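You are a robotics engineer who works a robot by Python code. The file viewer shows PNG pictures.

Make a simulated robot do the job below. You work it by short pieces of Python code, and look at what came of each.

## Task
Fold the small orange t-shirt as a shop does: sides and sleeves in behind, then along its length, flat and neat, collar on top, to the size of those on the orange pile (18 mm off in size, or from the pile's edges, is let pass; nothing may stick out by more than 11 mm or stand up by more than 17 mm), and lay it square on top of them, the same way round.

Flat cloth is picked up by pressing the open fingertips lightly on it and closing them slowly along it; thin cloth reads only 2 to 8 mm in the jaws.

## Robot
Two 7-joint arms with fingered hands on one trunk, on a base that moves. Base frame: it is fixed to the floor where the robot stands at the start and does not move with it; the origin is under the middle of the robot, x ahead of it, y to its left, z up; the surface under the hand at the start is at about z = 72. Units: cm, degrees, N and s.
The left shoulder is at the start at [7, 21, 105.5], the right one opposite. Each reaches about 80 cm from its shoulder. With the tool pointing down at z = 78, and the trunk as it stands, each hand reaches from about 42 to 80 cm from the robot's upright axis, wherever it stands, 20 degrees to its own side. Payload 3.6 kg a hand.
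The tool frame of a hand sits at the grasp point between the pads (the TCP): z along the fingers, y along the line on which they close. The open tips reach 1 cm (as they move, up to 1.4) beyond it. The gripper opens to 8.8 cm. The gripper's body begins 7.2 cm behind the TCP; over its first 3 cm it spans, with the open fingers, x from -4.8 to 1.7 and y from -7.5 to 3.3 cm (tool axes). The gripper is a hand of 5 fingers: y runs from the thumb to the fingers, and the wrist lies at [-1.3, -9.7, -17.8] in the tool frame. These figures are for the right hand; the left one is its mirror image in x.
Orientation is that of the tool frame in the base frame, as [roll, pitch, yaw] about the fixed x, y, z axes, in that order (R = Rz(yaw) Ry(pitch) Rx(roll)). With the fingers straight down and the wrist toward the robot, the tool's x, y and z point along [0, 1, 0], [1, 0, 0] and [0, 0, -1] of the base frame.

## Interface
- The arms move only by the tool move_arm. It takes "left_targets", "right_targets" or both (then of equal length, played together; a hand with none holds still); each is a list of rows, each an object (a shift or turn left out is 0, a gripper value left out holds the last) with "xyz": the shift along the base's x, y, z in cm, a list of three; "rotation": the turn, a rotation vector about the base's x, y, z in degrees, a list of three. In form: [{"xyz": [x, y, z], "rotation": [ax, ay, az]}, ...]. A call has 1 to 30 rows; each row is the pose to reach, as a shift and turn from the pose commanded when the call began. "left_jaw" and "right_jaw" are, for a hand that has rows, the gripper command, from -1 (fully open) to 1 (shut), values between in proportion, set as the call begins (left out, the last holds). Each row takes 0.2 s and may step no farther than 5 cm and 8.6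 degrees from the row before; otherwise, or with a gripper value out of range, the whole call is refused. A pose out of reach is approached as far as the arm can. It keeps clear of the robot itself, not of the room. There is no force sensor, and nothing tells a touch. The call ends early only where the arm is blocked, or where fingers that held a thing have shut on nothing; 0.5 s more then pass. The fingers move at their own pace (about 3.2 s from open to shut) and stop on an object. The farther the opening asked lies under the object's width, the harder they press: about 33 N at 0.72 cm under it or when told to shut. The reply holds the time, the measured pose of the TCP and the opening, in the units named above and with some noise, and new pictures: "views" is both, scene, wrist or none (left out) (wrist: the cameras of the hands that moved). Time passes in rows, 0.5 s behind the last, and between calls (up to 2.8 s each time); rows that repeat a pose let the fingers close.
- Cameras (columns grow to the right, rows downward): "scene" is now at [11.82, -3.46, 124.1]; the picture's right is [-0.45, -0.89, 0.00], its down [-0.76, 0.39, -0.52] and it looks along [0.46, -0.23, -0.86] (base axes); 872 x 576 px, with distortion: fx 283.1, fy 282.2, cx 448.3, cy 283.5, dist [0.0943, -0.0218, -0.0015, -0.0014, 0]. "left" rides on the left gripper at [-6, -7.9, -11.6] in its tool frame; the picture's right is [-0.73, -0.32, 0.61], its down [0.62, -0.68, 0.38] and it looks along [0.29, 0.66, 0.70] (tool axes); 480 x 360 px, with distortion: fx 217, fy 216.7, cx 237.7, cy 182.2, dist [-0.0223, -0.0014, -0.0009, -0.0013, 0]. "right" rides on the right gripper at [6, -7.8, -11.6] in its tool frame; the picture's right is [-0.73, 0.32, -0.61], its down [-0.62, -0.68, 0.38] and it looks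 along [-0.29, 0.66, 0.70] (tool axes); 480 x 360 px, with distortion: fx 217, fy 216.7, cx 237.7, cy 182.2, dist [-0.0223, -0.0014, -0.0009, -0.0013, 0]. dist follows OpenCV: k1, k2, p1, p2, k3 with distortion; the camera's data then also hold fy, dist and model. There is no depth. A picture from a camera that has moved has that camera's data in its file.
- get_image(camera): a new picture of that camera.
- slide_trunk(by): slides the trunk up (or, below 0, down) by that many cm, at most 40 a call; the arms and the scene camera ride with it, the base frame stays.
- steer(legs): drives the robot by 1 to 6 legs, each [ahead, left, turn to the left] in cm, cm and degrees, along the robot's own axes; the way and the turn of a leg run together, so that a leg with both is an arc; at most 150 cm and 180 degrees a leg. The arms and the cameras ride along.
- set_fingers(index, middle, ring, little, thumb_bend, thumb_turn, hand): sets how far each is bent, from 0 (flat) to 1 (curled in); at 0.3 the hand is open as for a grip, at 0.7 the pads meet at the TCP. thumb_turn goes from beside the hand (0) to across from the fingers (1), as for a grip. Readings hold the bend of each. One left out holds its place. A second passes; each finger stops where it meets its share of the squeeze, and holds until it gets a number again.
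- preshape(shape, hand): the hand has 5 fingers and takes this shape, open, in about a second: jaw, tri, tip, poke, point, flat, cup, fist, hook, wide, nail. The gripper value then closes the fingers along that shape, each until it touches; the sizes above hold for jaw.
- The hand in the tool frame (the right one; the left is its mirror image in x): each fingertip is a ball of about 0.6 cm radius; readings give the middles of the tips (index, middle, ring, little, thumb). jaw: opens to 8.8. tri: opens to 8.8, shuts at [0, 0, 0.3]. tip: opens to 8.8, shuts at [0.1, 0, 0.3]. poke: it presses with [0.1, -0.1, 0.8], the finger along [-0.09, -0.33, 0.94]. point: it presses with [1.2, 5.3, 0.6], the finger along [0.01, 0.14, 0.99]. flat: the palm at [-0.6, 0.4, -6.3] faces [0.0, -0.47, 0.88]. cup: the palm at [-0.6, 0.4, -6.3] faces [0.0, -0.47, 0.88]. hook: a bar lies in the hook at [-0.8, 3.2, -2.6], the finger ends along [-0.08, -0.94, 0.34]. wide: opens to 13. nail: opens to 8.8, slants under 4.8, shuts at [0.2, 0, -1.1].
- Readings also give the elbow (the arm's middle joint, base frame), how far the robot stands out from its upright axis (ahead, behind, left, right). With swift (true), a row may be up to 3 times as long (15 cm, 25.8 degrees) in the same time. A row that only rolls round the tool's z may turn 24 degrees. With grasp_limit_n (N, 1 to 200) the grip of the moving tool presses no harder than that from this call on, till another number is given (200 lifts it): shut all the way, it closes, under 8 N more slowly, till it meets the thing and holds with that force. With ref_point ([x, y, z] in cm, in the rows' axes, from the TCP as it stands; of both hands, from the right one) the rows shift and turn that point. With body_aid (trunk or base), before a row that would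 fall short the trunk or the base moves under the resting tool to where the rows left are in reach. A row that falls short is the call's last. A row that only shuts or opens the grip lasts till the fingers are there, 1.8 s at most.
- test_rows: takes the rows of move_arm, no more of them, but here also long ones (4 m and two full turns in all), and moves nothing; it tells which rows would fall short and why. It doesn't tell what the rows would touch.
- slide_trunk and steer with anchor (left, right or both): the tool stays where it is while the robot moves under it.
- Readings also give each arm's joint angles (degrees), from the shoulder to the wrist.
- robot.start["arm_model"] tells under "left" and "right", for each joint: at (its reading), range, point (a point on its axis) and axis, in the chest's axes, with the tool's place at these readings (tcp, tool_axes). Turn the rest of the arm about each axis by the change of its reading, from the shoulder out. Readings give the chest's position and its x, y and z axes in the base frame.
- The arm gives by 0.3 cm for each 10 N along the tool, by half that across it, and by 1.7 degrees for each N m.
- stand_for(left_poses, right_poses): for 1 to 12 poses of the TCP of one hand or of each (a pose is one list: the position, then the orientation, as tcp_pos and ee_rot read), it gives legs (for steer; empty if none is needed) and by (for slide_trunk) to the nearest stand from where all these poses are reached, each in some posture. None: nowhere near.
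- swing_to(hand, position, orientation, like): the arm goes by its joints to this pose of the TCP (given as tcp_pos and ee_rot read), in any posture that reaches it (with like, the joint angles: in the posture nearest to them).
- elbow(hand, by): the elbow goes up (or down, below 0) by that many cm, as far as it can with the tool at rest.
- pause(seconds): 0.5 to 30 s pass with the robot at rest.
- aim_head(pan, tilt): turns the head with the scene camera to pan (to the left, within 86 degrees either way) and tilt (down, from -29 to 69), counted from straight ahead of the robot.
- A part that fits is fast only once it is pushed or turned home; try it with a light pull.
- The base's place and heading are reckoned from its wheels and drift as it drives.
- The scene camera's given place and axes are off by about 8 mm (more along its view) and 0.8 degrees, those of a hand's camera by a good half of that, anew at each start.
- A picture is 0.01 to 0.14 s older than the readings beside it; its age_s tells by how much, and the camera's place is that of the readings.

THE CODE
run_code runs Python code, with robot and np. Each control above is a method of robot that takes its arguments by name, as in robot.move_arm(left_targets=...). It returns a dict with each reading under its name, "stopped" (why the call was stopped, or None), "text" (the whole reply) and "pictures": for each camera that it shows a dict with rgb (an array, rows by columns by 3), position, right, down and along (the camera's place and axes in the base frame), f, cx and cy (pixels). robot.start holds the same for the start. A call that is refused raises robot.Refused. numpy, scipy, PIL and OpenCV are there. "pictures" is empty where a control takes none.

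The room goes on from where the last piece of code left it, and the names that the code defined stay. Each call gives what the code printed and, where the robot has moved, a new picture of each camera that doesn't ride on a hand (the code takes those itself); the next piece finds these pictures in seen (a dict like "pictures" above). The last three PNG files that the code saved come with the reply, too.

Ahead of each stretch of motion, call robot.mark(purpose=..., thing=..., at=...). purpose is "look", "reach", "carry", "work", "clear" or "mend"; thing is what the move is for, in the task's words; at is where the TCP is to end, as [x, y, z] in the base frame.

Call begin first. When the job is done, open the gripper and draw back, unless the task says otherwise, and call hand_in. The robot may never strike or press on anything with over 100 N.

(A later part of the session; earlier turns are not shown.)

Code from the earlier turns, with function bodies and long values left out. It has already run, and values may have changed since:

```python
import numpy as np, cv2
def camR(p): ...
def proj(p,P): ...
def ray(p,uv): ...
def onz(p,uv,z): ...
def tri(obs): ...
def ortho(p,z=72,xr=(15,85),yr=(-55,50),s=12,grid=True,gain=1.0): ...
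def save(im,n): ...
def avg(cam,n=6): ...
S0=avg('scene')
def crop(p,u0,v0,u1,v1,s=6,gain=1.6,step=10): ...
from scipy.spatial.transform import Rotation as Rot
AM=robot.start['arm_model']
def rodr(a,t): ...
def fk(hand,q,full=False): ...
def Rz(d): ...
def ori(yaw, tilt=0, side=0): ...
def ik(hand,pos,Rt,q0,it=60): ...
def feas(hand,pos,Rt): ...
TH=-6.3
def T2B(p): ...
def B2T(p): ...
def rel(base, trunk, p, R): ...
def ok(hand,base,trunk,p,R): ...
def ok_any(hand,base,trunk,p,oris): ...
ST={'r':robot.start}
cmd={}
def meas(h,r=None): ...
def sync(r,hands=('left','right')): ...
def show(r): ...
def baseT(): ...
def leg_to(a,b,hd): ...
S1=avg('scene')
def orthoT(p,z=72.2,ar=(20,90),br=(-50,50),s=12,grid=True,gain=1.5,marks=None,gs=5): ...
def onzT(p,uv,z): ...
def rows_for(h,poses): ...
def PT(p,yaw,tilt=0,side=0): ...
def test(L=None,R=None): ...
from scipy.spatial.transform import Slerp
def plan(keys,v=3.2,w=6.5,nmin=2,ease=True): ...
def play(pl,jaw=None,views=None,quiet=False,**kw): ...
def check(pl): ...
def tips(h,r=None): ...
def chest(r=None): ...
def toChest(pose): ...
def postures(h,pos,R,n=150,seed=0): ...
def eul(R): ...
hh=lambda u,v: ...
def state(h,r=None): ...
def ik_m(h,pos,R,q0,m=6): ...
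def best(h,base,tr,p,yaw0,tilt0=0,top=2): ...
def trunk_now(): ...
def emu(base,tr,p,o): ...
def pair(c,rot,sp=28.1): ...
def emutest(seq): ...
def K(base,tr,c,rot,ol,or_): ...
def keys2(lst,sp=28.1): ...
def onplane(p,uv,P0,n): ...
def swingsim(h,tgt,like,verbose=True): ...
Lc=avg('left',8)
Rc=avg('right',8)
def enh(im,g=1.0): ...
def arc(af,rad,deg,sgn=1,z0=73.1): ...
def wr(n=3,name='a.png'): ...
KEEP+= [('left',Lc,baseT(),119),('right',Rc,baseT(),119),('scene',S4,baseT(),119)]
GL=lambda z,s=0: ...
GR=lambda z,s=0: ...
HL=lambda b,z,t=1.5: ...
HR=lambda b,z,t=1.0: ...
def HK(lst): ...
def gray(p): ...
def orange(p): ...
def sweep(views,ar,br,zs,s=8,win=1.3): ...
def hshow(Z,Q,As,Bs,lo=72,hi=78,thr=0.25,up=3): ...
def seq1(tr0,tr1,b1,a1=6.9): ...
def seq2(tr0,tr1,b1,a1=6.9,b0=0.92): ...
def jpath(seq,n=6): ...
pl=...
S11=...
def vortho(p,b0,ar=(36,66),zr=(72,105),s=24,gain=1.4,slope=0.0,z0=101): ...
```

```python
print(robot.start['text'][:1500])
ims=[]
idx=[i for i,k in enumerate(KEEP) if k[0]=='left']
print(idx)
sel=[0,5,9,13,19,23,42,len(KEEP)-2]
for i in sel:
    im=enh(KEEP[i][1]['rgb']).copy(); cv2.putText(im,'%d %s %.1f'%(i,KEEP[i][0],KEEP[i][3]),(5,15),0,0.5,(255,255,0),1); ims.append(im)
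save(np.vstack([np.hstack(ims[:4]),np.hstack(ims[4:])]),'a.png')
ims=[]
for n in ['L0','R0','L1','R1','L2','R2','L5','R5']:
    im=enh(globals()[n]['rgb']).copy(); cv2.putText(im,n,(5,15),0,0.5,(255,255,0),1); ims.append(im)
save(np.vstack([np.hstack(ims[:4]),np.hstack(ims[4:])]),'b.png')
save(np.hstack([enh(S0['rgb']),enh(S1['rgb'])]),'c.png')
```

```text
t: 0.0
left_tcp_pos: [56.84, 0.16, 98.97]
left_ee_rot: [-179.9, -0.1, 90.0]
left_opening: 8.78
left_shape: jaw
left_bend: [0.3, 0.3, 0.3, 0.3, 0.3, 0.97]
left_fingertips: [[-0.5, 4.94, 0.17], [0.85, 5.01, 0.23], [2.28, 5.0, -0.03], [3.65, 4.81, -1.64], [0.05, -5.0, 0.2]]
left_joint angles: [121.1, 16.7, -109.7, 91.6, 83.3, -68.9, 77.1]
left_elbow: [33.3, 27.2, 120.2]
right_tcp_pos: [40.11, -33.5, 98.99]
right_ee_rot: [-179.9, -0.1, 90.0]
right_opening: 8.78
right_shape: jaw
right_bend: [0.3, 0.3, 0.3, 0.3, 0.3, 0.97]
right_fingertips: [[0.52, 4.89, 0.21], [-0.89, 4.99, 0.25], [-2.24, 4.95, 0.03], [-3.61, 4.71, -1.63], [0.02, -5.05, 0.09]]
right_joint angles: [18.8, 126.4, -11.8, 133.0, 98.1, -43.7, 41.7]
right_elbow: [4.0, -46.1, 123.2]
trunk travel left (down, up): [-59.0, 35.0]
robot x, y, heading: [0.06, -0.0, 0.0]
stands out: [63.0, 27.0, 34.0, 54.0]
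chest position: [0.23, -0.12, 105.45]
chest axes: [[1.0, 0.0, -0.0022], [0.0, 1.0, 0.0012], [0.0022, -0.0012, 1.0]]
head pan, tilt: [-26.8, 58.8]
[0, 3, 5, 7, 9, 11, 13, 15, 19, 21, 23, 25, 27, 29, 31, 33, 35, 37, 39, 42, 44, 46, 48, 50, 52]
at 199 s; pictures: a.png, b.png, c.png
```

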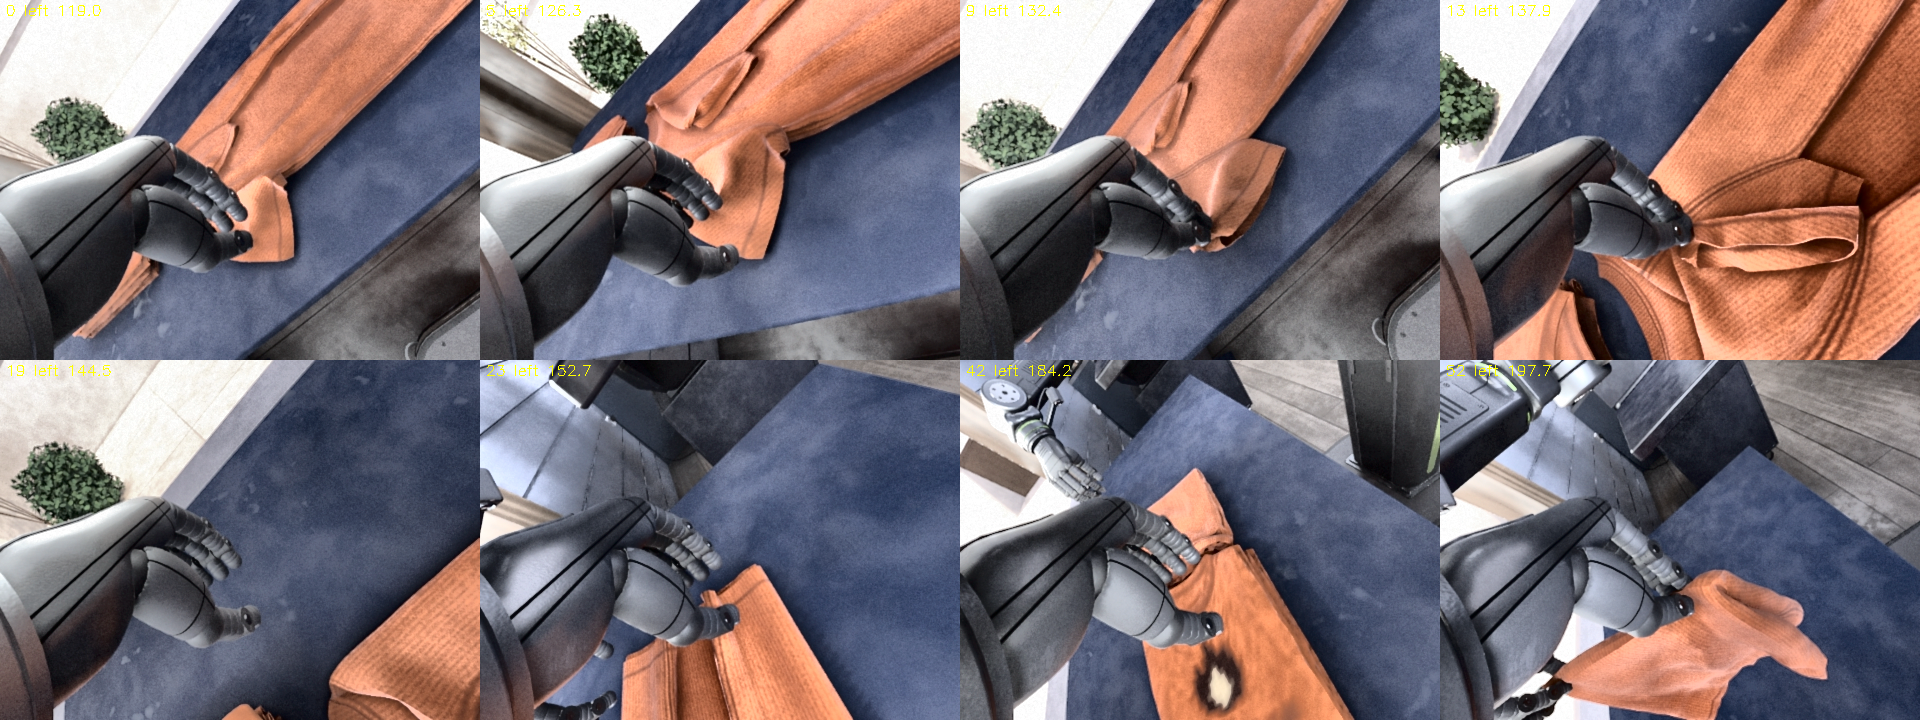

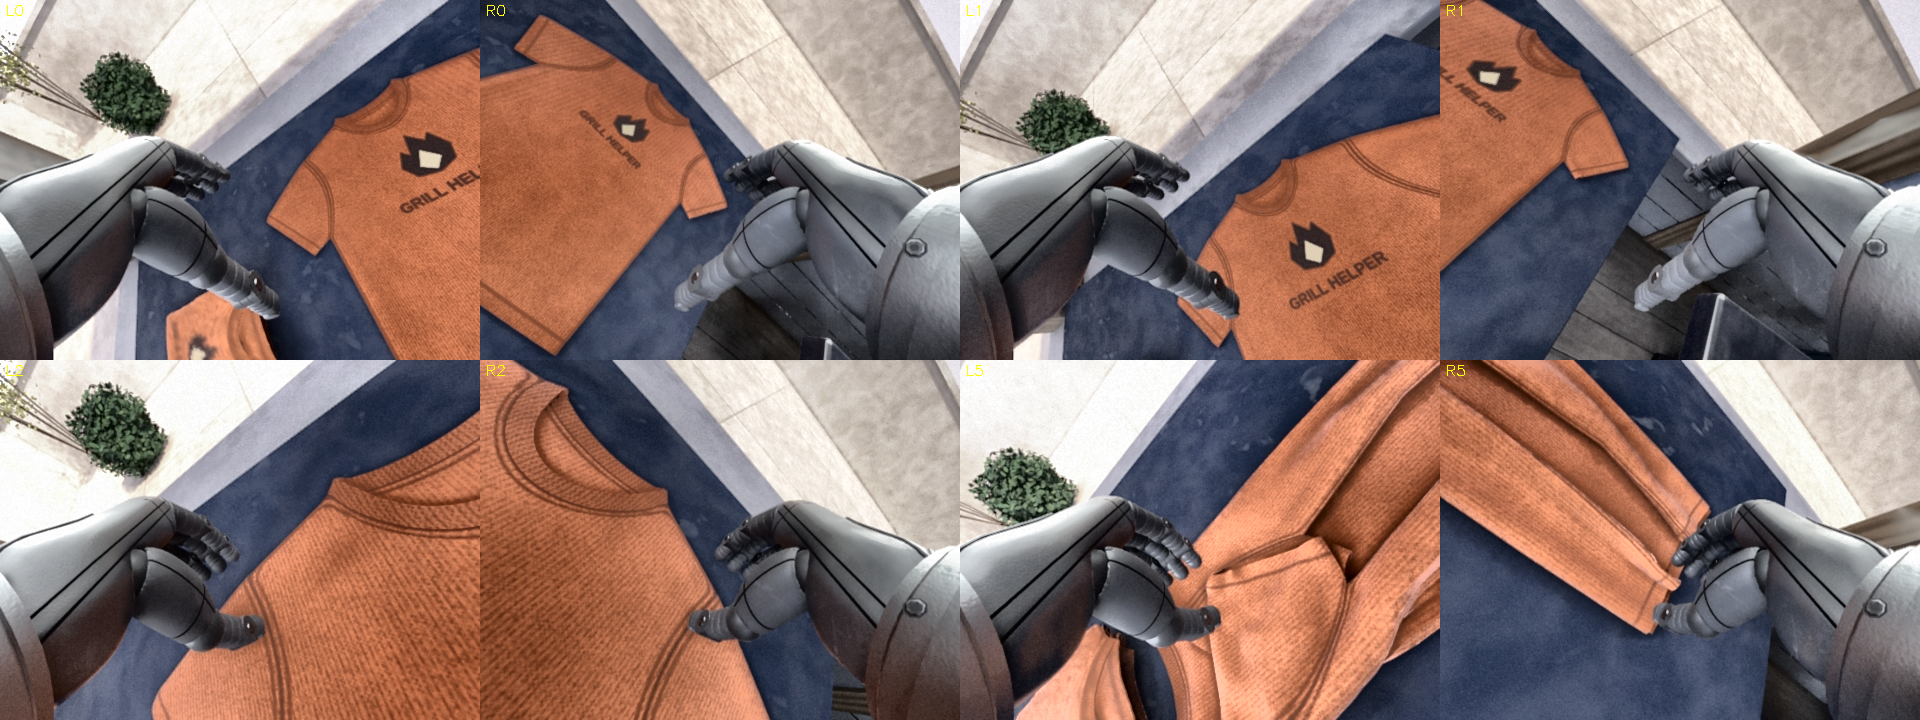

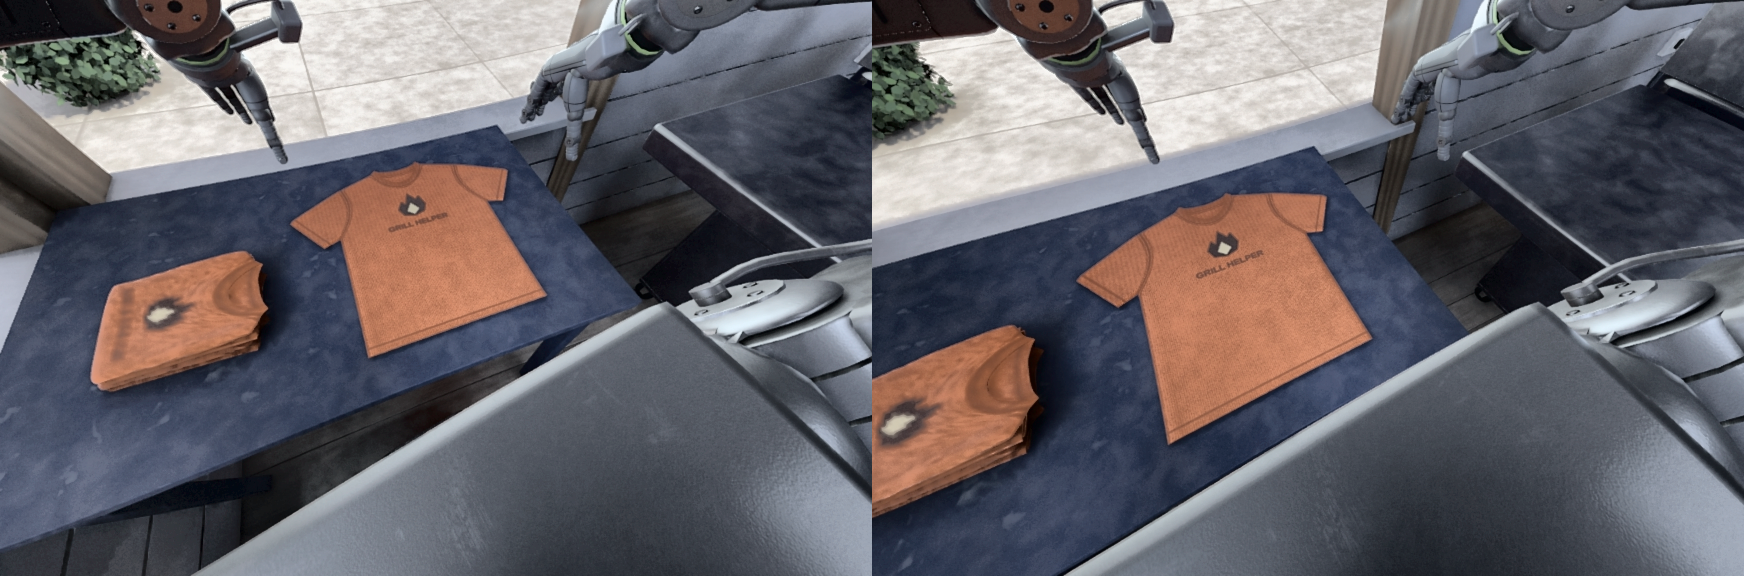

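```python
save(crop(S0,0,420,330,576,s=5,gain=5.0),'a.png')
save(np.hstack([crop(KEEP[9][1],340,230,480,360,s=5,gain=4.0),crop(Lc,360,110,480,240,s=5,gain=2.0)]),'b.png')
print(onzT(S0,[(241,470),(242,540)],0))
for z in (10,15,20,25,30):
    print(z,onzT(KEEP[9][1],[(425,322),(445,300),(476,280),(430,355)],z)[:,:2]-KEEP[9][2][:2], onzT(Lc,[(447,184),(478,163)],z)[:,:2]-baseT()[:2])
```

```text
[[35.81 66.26  0.  ]
 [16.18 65.43  0.  ]]
10 [[20.71 16.54]
 [21.33  9.03]
 [20.28  0.51]
 [15.59 21.63]] [[ -3.11 -26.1 ]
 [-15.26 -26.3 ]]
15 [[21.2  16.22]
 [21.78  9.18]
 [20.79  1.2 ]
 [16.39 21.  ]] [[ -1.46 -24.63]
 [-13.03 -24.82]]
20 [[21.68 15.91]
 [22.23  9.34]
 [21.31  1.88]
 [17.2  20.36]] [[  0.19 -23.15]
 [-10.79 -23.33]]
25 [[22.17 15.59]
 [22.68  9.49]
 [21.82  2.57]
 [18.01 19.73]] [[  1.84 -21.68]
 [ -8.55 -21.85]]
30 [[22.66 15.28]
 [23.13  9.64]
 [22.34  3.26]
 [18.82 19.1 ]] [[  3.49 -20.2 ]
 [ -6.31 -20.36]]
at 199 s; pictures: a.png, b.png
```

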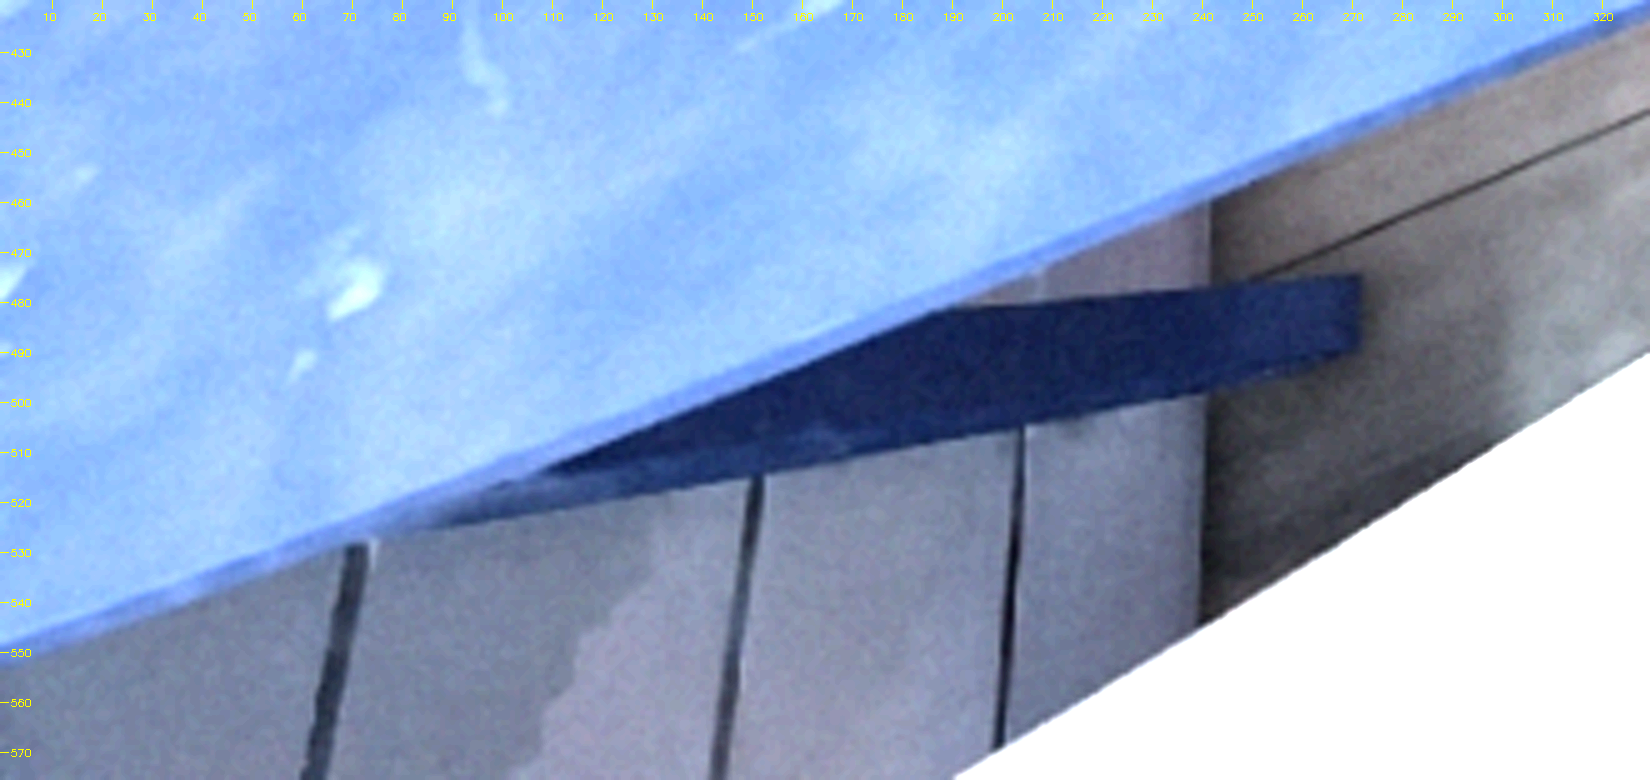

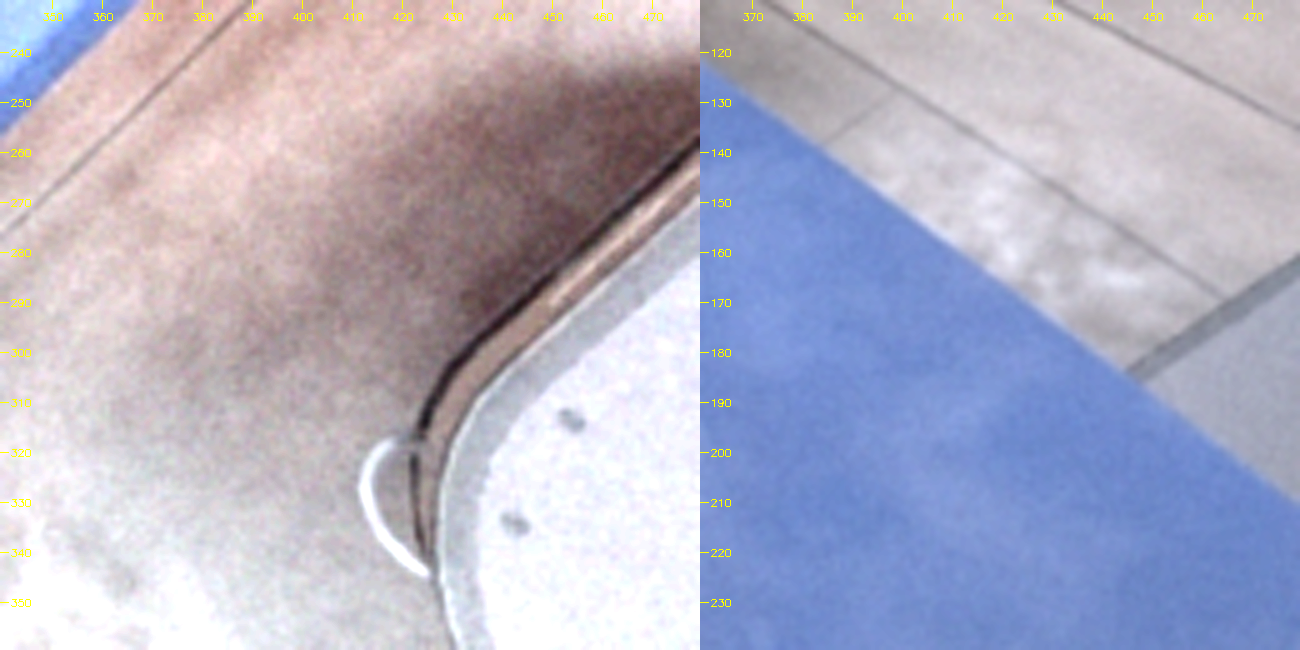

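```python
print(onzT(S0,[(271,475),(271.5,489),(262,494)],0))
LEG=np.array([[25.5,54.5],[31,54.5],[25.5,60],[31,60]])
def clear_base(B,hx=27,hy=25,rc=7):
    M=Rz(-B[2])[:2,:2]; pts=np.array([LEG[0]+(LEG[1]-LEG[0])*u for u in np.linspace(0,1,6)]+[LEG[0]+(LEG[2]-LEG[0])*u for u in np.linspace(0,1,6)]+[[a,63.5] for a in range(-40,30,2)])
    q=np.abs((pts-B[:2])@M.T)-[hx-rc,hy-rc]
    return (np.linalg.norm(np.maximum(q,0),axis=1)+np.minimum(q.max(1),0)-rc).min()
def laypath(tl=38,trr=-26):
    return [((17,102),2,0),((28,97),0.35*tl,0.35*trr),((40,85),0.75*tl,0.75*trr),((47,77),tl,trr),((51,80),tl,trr)]
def margin(B,tr,path,aL=44.3,aR=58.7):
    out=[]
    for h in ['left','right']:
        q=np.array(ST['r'][h+'_joint angles']); prev=toChest(cmd[h]); rg=np.array(AM[h]['range']); worst=0; mm=99
        for (b,z),tL,tR in path:
            P,R=rel(B,tr,[aL if h=='left' else aR,b,z],ori(-90,tL) if h=='left' else ori(90,tR))
            for u in (0.33,0.66,1):
                q,e=ik(h,prev[0]+(P-prev[0])*u,Slerp([0,1],Rot.from_matrix([prev[1],R]))(u).as_matrix(),q,it=25)
            prev=(P,R); worst=max(worst,e)
        out.append((round(worst,2),q.round(0)))
    return out
for B in [(7,26,0),(7,26,10),(7,26,20),(6,24,15),(6,22,20),(5,26,15),(5,28,10),(7,22,25),(4,28,15),(0,34,0),(-2,36,0),(7,20,30)]:
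    B=np.array(B,float); print(B,'clear %.1f'%clear_base(B),margin(B,3,laypath()))
```

```text
[[30.39 56.9   0.  ]
 [26.23 56.82  0.  ]
 [26.01 59.73  0.  ]]
[ 7. 26.  0.] clear 3.5 [(np.float64(0.04), array([  29.,   76.,  -56.,   97.,  157.,  -65., -110.])), (np.float64(6.69), array([ 75., -20., -80.,  41.,  72., -70., -25.]))]
[ 7. 26. 10.] clear 0.6 [(np.float64(0.04), array([ 37.,  59., -54.,  90., 142., -72., -97.])), (np.float64(1.62), array([ 80., -20., -90.,  30.,  88., -71., -30.]))]
[ 7. 26. 20.] clear 0.5 [(np.float64(0.03), array([ 46.,  43., -58.,  81., 136., -78., -93.])), (np.float64(0.02), array([  85.,   -6., -100.,   43.,   98.,  -69.,  -23.]))]
[ 6. 24. 15.] clear 2.3 [(np.float64(0.02), array([ 45.,  51., -60.,  80., 141., -78., -98.])), (np.float64(1.43), array([ 81., -20., -90.,  23.,  90., -71., -33.]))]
[ 6. 22. 20.] clear 4.1 [(np.float64(0.04), array([  65.,   46.,  -87.,   72.,  156.,  -78., -108.])), (np.float64(0.96), array([ 81., -20., -91.,  16.,  92., -72., -35.]))]
[ 5. 26. 15.] clear 1.3 [(np.float64(0.03), array([ 43.,  47., -55.,  81., 137., -78., -94.])), (np.float64(0.79), array([ 81., -20., -91.,  19.,  91., -72., -37.]))]
[ 5. 28. 10.] clear -0.4 [(np.float64(0.03), array([ 38.,  54., -54.,  88., 139., -71., -95.])), (np.float64(1.36), array([ 81., -20., -90.,  25.,  90., -72., -36.]))]
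[ 7. 22. 25.] clear 4.1 [(np.float64(0.06), array([  71.,   39.,  -97.,   69.,  161.,  -78., -111.])), (np.float64(0.02), array([  84.,   -7., -100.,   35.,   98.,  -70.,  -24.]))]
[ 4. 28. 15.] clear 0.9 [(np.float64(0.03), array([ 43.,  44., -55.,  81., 135., -76., -92.])), (np.float64(0.25), array([ 82., -20., -97.,  15.,  99., -73., -41.]))]
[ 0. 34.  0.] clear -1.0 [(np.float64(0.03), array([ 34.,  57., -50.,  91., 141., -63., -93.])), (np.float64(4.22), array([ 81., -20., -90.,  28.,  90., -67., -43.]))]
[-2. 36.  0.] clear 0.5 [(np.float64(0.03), array([ 37.,  52., -50.,  87., 137., -63., -90.])), (np.float64(4.38), array([ 81., -20., -90.,  24.,  91., -67., -48.]))]
[ 7. 20. 30.] clear 6.5 [(np.float64(1.42), array([  73.,   34.,  -99.,   65.,  161.,  -78., -111.])), (np.float64(0.02), array([ 84.,  -2., -99.,  38.,  98., -70., -21.]))]
at 199 s; pictures: none, as the robot has not moved
```

```python
p=KEEP[42][1]
save(np.hstack([crop(p,360,0,480,150,s=6,gain=3.5),crop(KEEP[37][1],360,0,480,150,s=6,gain=3.5)]),'a.png')
print(B2T(p['position']),B2T(KEEP[37][1]['position']))
```

```text
[37.07 41.93 99.53] [37.9  26.37 92.06]
at 199 s; pictures: a.png
```

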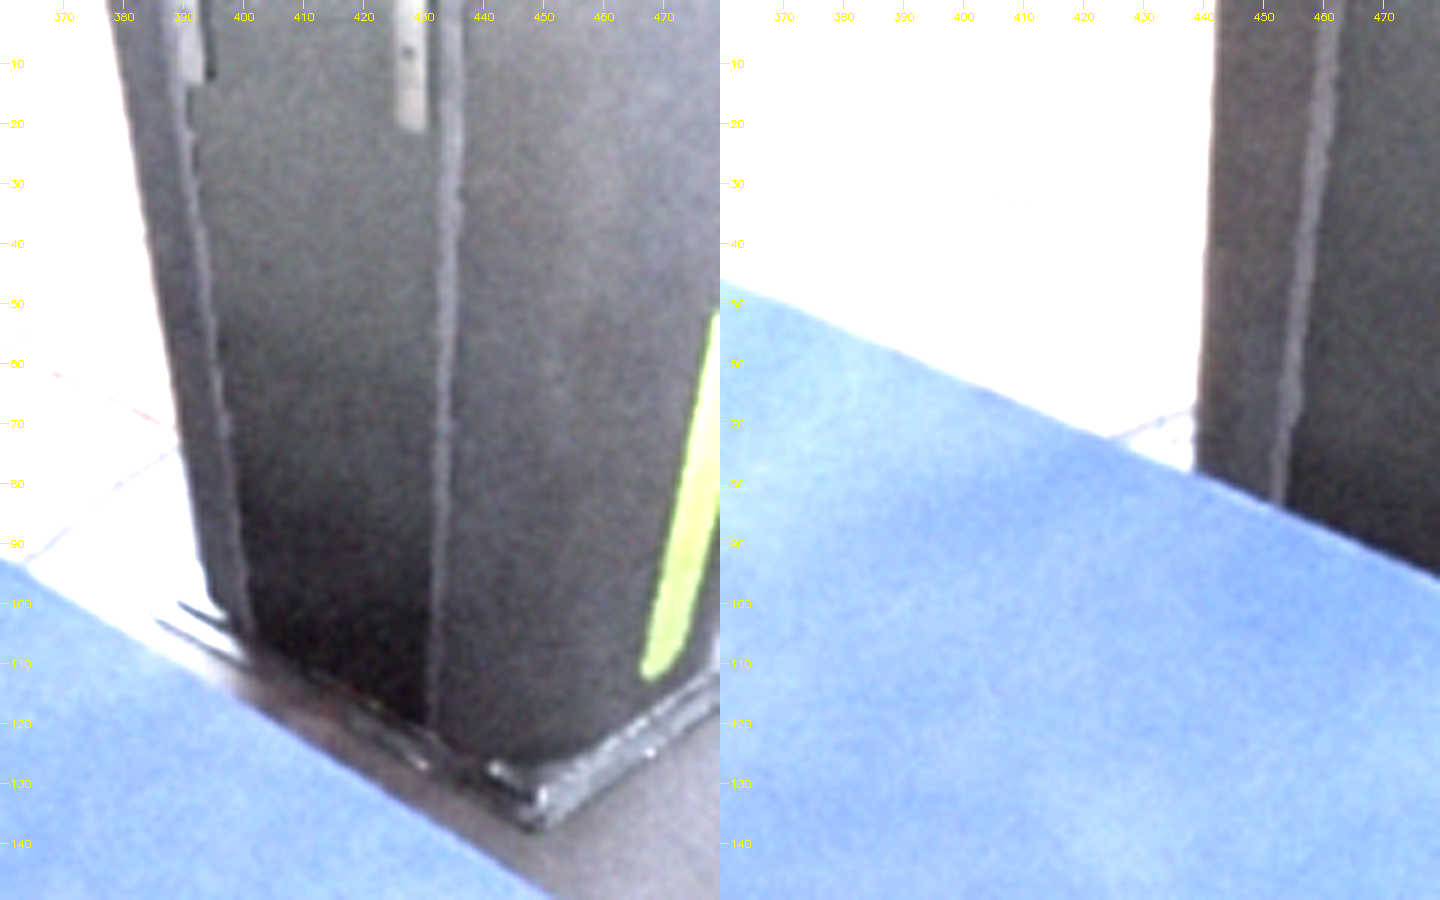

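```python
for z in (15,20,25,30):
    print(z,onzT(p,[(385,102),(449,138),(400,104),(431.5,122),(394,98)],z)[:,:2]-baseT()[:2])
def seq3(B1,tl,trr,tr=3):
    s=[((6.94,0.92,0.5),3,[43.8,-3,102],(-90,2,0),[58.2,-3,102],(90,0,0))]
    for (b,z),tL,tR in laypath(tl,trr): s.append((B1,tr,[44.3,b,z],(-90,tL,0),[58.7,b,z],(90,tR,0)))
    return s
for B in [(7,23,22),(7,22,25),(8,23,20),(9,22,20),(7,24,20)]:
    for tl,trr in [(38,-26),(32,-30)]:
        print(B,'clear %.1f'%clear_base(np.array(B,float)),tl,trr,margin(np.array(B,float),3,laypath(tl,trr)))
        emutest(seq3(B,tl,trr))
```

```text
15 [[ -8.97 -19.49]
 [ -9.39   7.85]
 [-11.1  -14.26]
 [-11.01  -0.35]
 [-11.98 -18.26]]
20 [[ -6.66 -15.91]
 [ -7.05   9.82]
 [ -8.66 -10.99]
 [ -8.57   2.09]
 [ -9.49 -14.75]]
25 [[ -4.35 -12.33]
 [ -4.71  11.78]
 [ -6.22  -7.72]
 [ -6.14   4.54]
 [ -7.   -11.25]]
30 [[-2.03 -8.75]
 [-2.37 13.74]
 [-3.78 -4.45]
 [-3.71  6.99]
 [-4.51 -7.74]]
(7, 23, 22) clear 2.9 38 -26 [(np.float64(0.02), array([  60.,   44.,  -79.,   74.,  150.,  -78., -103.])), (np.float64(0.03), array([  84.,  -11., -100.,   31.,   99.,  -71.,  -27.]))]
['every row is in reach']
(7, 23, 22) clear 2.9 32 -30 [(np.float64(0.02), array([ 55.,  44., -69.,  78., 137., -78., -95.])), (np.float64(0.17), array([ 82., -20., -99.,  15.,  98., -75., -34.]))]
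['every row is in reach']
(7, 22, 25) clear 4.1 38 -26 [(np.float64(0.06), array([  71.,   39.,  -97.,   69.,  161.,  -78., -111.])), (np.float64(0.02), array([  84.,   -7., -100.,   35.,   98.,  -70.,  -24.]))]
['every row is in reach']
(7, 22, 25) clear 4.1 32 -30 [(np.float64(0.05), array([  63.,   41.,  -80.,   73.,  144.,  -78., -100.])), (np.float64(0.04), array([  83.,  -15., -100.,   21.,   99.,  -75.,  -30.]))]
['every row is in reach']
(8, 23, 20) clear 2.1 38 -26 [(np.float64(0.04), array([  53.,   48.,  -70.,   79.,  145.,  -78., -101.])), (np.float64(0.03), array([  84.,  -15., -100.,   30.,   99.,  -71.,  -27.]))]
['every row is in reach']
(8, 23, 20) clear 2.1 32 -30 [(np.float64(0.02), array([ 49.,  48., -62.,  83., 135., -78., -93.])), (np.float64(0.34), array([ 81., -20., -93.,  20.,  91., -76., -30.]))]
['every row is in reach']
(9, 22, 20) clear 2.6 38 -26 [(np.float64(0.05), array([  54.,   51.,  -73.,   80.,  147.,  -78., -103.])), (np.float64(0.04), array([  83.,  -17., -100.,   28.,   99.,  -71.,  -26.]))]
['every row is in reach']
(9, 22, 20) clear 2.6 32 -30 [(np.float64(0.02), array([ 50.,  50., -64.,  84., 137., -78., -95.])), (np.float64(0.53), array([ 81., -20., -91.,  23.,  88., -76., -28.]))]
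['every row is in reach']
(7, 24, 20) clear 1.9 38 -26 [(np.float64(0.03), array([ 52.,  46., -68.,  78., 143., -78., -99.])), (np.float64(0.03), array([  84.,  -13., -100.,   31.,   99.,  -71.,  -28.]))]
['every row is in reach']
(7, 24, 20) clear 1.9 32 -30 [(np.float64(0.02), array([ 49.,  45., -61.,  82., 133., -78., -92.])), (np.float64(0.21), array([ 82., -20., -97.,  17.,  96., -75., -33.]))]
['every row is in reach']
at 199 s; pictures: scene
```

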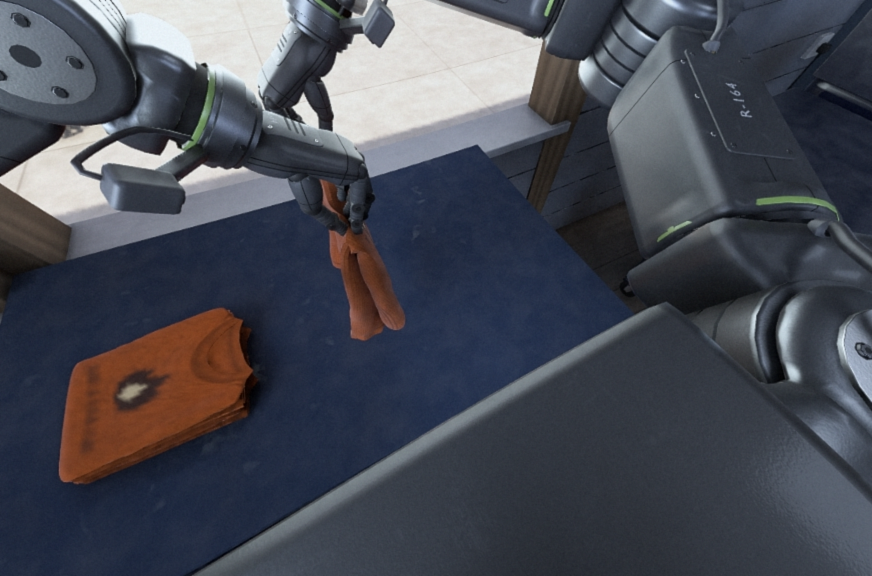

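```python
def jpath(seq,n=6):
    for h,ip in [('left',2),('right',4)]:
        q=np.array(ST['r'][h+'_joint angles']); prev=toChest(cmd[h]); print(h)
        for s in seq:
            P,R=rel(s[0],s[1],s[ip],ori(*s[ip+1]))
            for u in np.linspace(0,1,n+1)[1:]:
                Ru=Slerp([0,1],Rot.from_matrix([prev[1],R]))(u).as_matrix()
                q,e=ik(h,prev[0]+(P-prev[0])*u,Ru,q)
            prev=(P,R); el=fk(h,q,True)[2][3]
            print('  ',s[0],s[ip],s[ip+1][1],q.round(0),round(e,2),'elbow',(Rz(s[0][2])@el+[s[0][0],s[0][1],105.45+s[1]]).round(0))
s=seq3((7,23,22),36,-27); s.insert(1,((6.94,0.92,0.5),3,[44.3,14,102],(-90,2,0),[58.7,14,102],(90,0,0))); s.insert(2,((7,23,22),3,[44.3,14,102],(-90,2,0),[58.7,14,102],(90,0,0)))
jpath(s); emutest(s)
pts=np.array([T2B([a,66,z]) for a in (10,20,30,40) for z in (70,95)])
ims=[]
for i in (len(KEEP)-1,len(KEEP)-3,43):
    p=KEEP[i][1]; im=enh(p['rgb']).copy()
    for uv in proj(p,pts): cv2.circle(im,(int(uv[0]),int(uv[1])),3,(255,0,0),-1)
    ims.append(im)
save(np.hstack(ims),'a.png')
```

```text
left
   (6.94, 0.92, 0.5) [43.8, -3, 102] 2 [ 92.  29. -71. 116. 102. -68.  -2.] 0.0 elbow [ 41.  35. 110.]
   (6.94, 0.92, 0.5) [44.3, 14, 102] 2 [ 85.  59. -62. 122. 118. -76. -25.] 0.0 elbow [ 31.  47. 108.]
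   (7, 23, 22) [44.3, 14, 102] 2 [ 94.  -6. -74.  89. 105. -67. -16.] 0.01 elbow [ 36.  51. 112.]
   (7, 23, 22) [44.3, 17, 102] 2 [ 93.  -1. -74.  93. 106. -68. -17.] 0.0 elbow [ 35.  53. 111.]
   (7, 23, 22) [44.3, 28, 97] 12.6 [ 79.  21. -70. 106. 109. -65. -32.] 0.0 elbow [ 29.  64. 104.]
   (7, 23, 22) [44.3, 40, 85] 27.0 [ 55.  38. -64.  98. 122. -66. -70.] 0.0 elbow [19. 69. 95.]
   (7, 23, 22) [44.3, 47, 77] 36 [ 45.  38. -60.  77. 131. -78. -95.] 0.0 elbow [17. 68. 91.]
   (7, 23, 22) [44.3, 51, 80] 36 [  58.   44.  -75.   75.  145.  -78. -100.] 0.02 elbow [17. 71. 96.]
right
   (6.94, 0.92, 0.5) [58.2, -3, 102] 0 [100.  34. -85.  87. 120. -71. -37.] 0.0 elbow [ 41. -34. 114.]
   (6.94, 0.92, 0.5) [58.7, 14, 102] 0 [101.   6. -86.  66. 117. -66. -30.] 0.0 elbow [ 44. -20. 115.]
   (7, 23, 22) [58.7, 14, 102] 0 [104.  75. -86. 106. 120. -75. -35.] 0.01 elbow [ 41. -17. 111.]
   (7, 23, 22) [58.7, 17, 102] 0 [104.  71. -86. 106. 118. -73. -31.] 0.0 elbow [ 43. -15. 112.]
   (7, 23, 22) [58.7, 28, 97] -9.45 [102.  50. -92. 101. 107. -69. -17.] 0.0 elbow [ 49.  -6. 113.]
   (7, 23, 22) [58.7, 40, 85] -20.25 [  93.   21. -101.   79.   98.  -64.  -12.] 0.0 elbow [ 52.   9. 109.]
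   (7, 23, 22) [58.7, 47, 77] -27 [  83.   -1. -104.   48.   98.  -66.  -20.] 0.01 elbow [ 48.  21. 104.]
   (7, 23, 22) [58.7, 51, 80] -27 [  84.  -13. -101.   28.  101.  -71.  -28.] 0.02 elbow [ 44.  26. 105.]
['every row is in reach']
at 199 s; pictures: scene, a.png
```

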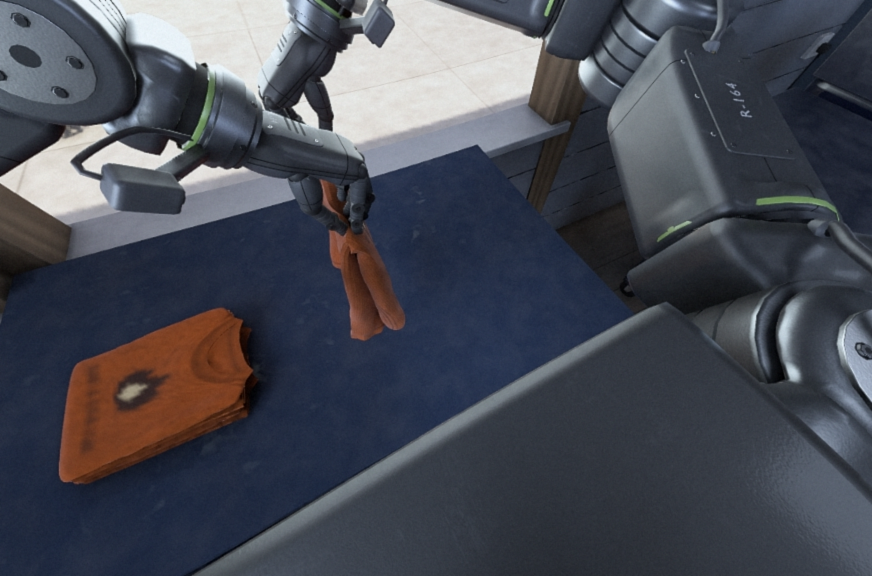

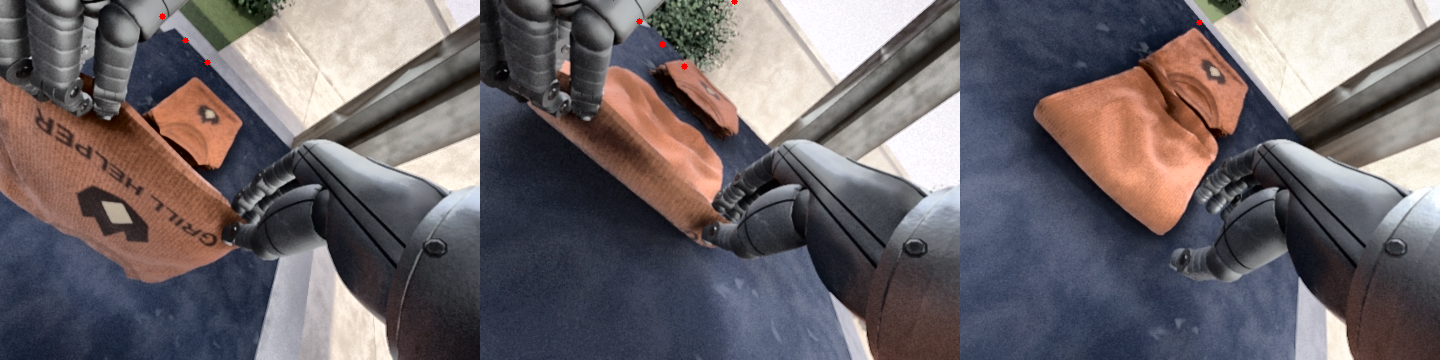

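```python
def onb(p,uv,b):
    o=B2T(p['position']); out=[]
    for d in ray(p,uv):
        d=B2T(d); out.append(o+d*(b-o[1])/d[1])
    return np.array(out)
print(onb(S0,[(0,555),(0,575),(100,575),(190,575),(240,545)],65.5))
print(onb(KEEP[-1][1],[(150,3),(160,3),(178,3),(200,3)],66))
print(leg_to(7,23,22))
```

```text
[[25.29 65.5  62.39]
 [22.57 65.5  61.88]
 [19.16 65.5  44.81]
 [13.3  65.5  21.03]
 [15.15 65.5   0.85]]
[[14.88 66.   70.41]
 [17.76 66.   72.95]
 [22.74 66.   77.36]
 [28.49 66.   82.47]]
[4.39145841062006, 21.774520914903665, 21.5]
at 199 s; pictures: none, as the robot has not moved
```

```python
robot.mark(purpose='carry',thing='folded small orange t-shirt, to the orange pile',at=T2B([44.3,46.5,77]).round(1).tolist())
r=robot.steer(legs=[leg_to(7.2,17.5,0.5)]); ST['r']=r; sync(r); show(r); print(r['stopped'],baseT())
if not r['stopped']:
    r=robot.steer(legs=[leg_to(7,23,22)],anchor='both'); ST['r']=r; sync(r); show(r); print(r['stopped'],baseT())
    print(r['text'][:400])
wr(3,'a.png')
```

```text
t 200.8 stopped None base [9.19, 17.11, -5.8] chest [9.63, 16.89, 108.46]
  left T [ 44.22  13.9  101.92] err [0. 0. 0.] rot [177.7, 0.1, -6.3] open 0.0 q [92.2, 29.7, -71.1, 117.7, 101.6, -67.5, -0.5] elb [47.5, 47.0, 110.5]
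  right T [ 58.64  14.   101.93] err [0. 0. 0.] rot [-180.0, 0.0, 173.9] open 0.03 q [100.3, 34.0, -84.4, 88.1, 119.3, -70.8, -35.8] elb [39.0, -22.1, 113.6]
None [ 7.26 18.02  0.5 ]
t 204.8 stopped None base [9.91, 21.84, 15.8] chest [9.88, 21.67, 108.41]
  left T [ 44.33  13.98 101.92] err [0. 0. 0.] rot [177.8, 0.1, -5.6] open 0.0 q [93.9, -5.7, -73.6, 91.7, 103.4, -67.6, -13.7] elb [41.0, 46.7, 111.3]
  right T [ 58.72  14.22 101.89] err [0. 0. 0.] rot [-180.0, -0.2, 174.5] open 0.03 q [100.0, 75.2, -80.5, 107.9, 119.0, -76.3, -33.5] elb [40.1, -21.4, 110.7]
None [ 7.45 22.8  22.1 ]
t: 204.8
left_tcp_pos: [45.6, 9.03, 101.92]
left_ee_rot: [177.8, 0.1, -5.6]
left_opening: 0.0
left_shape: jaw
left_bend: [0.71, 0.71, 0.72, 0.72, 0.63, 1.0]
left_fingertips: [[-0.62, -0.05, 0.19], [0.78, 0.01, 0.44], [2.3, -0.13, 0.1], [3.56, -0.1, -1.03], [0.18, -1.34, 0.26]]
left_joint angles: [93.9, -5.7, -73.6, 91.7, 103.4, -67.6, -13.7]
left_elbow: [41.0, 46.7, 111.3]
right_tcp_pos: [59.93, 7
at 205 s; pictures: scene, a.png
```

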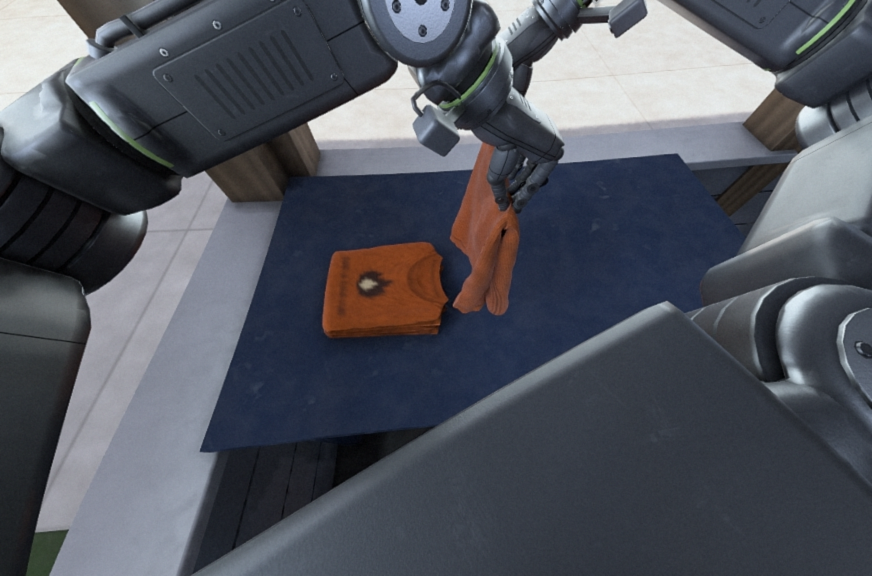

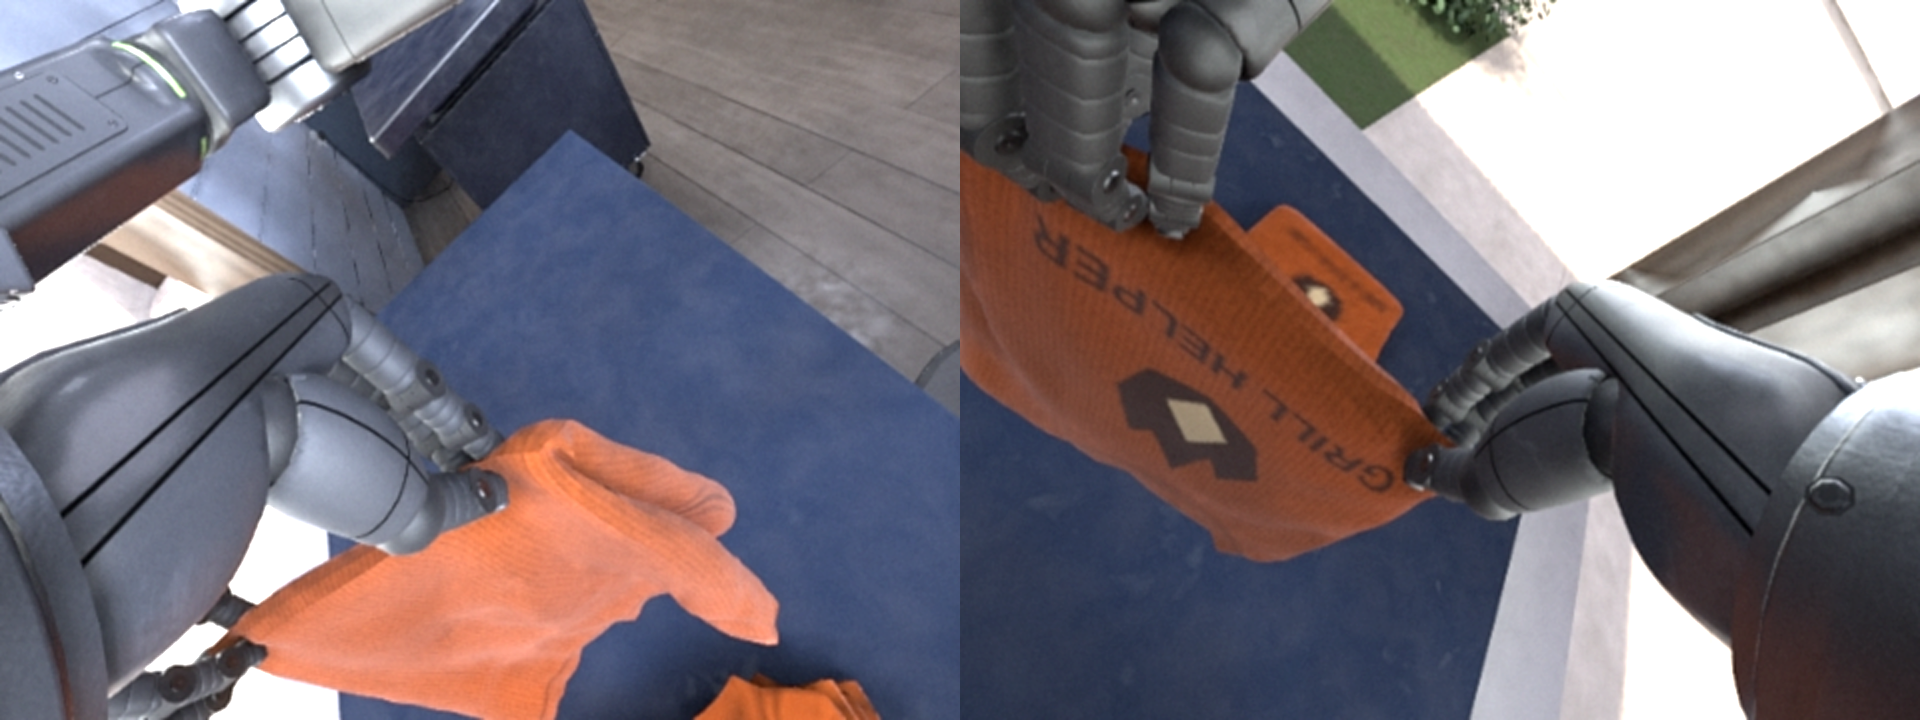

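```python
S12=avg('scene',6); wr(5,'w.png'); L12,R12=Lc,Rc
print(onb(S12,[(120,570)],70),B2T(S12['position']),B2T(Lc['position']),B2T(Rc['position']))
save(np.hstack([orthoT(S12,z=75,ar=(35,68),br=(18,53),s=24,gain=2.0),orthoT(Rc,z=75,ar=(35,68),br=(18,53),s=24,gain=1.3)]),'a.png')
save(crop(S12,310,130,540,350,s=5,gain=2.0),'b.png')
save(crop(Lc,230,190,460,360,s=6,gain=1.0),'c.png')
```

```text
[[11.04 70.   69.67]] [ 19.45  23.94 127.05] [ 38.31  22.19 113.27] [ 52.96   6.25 113.58]
at 205 s; pictures: a.png, b.png, c.png
```

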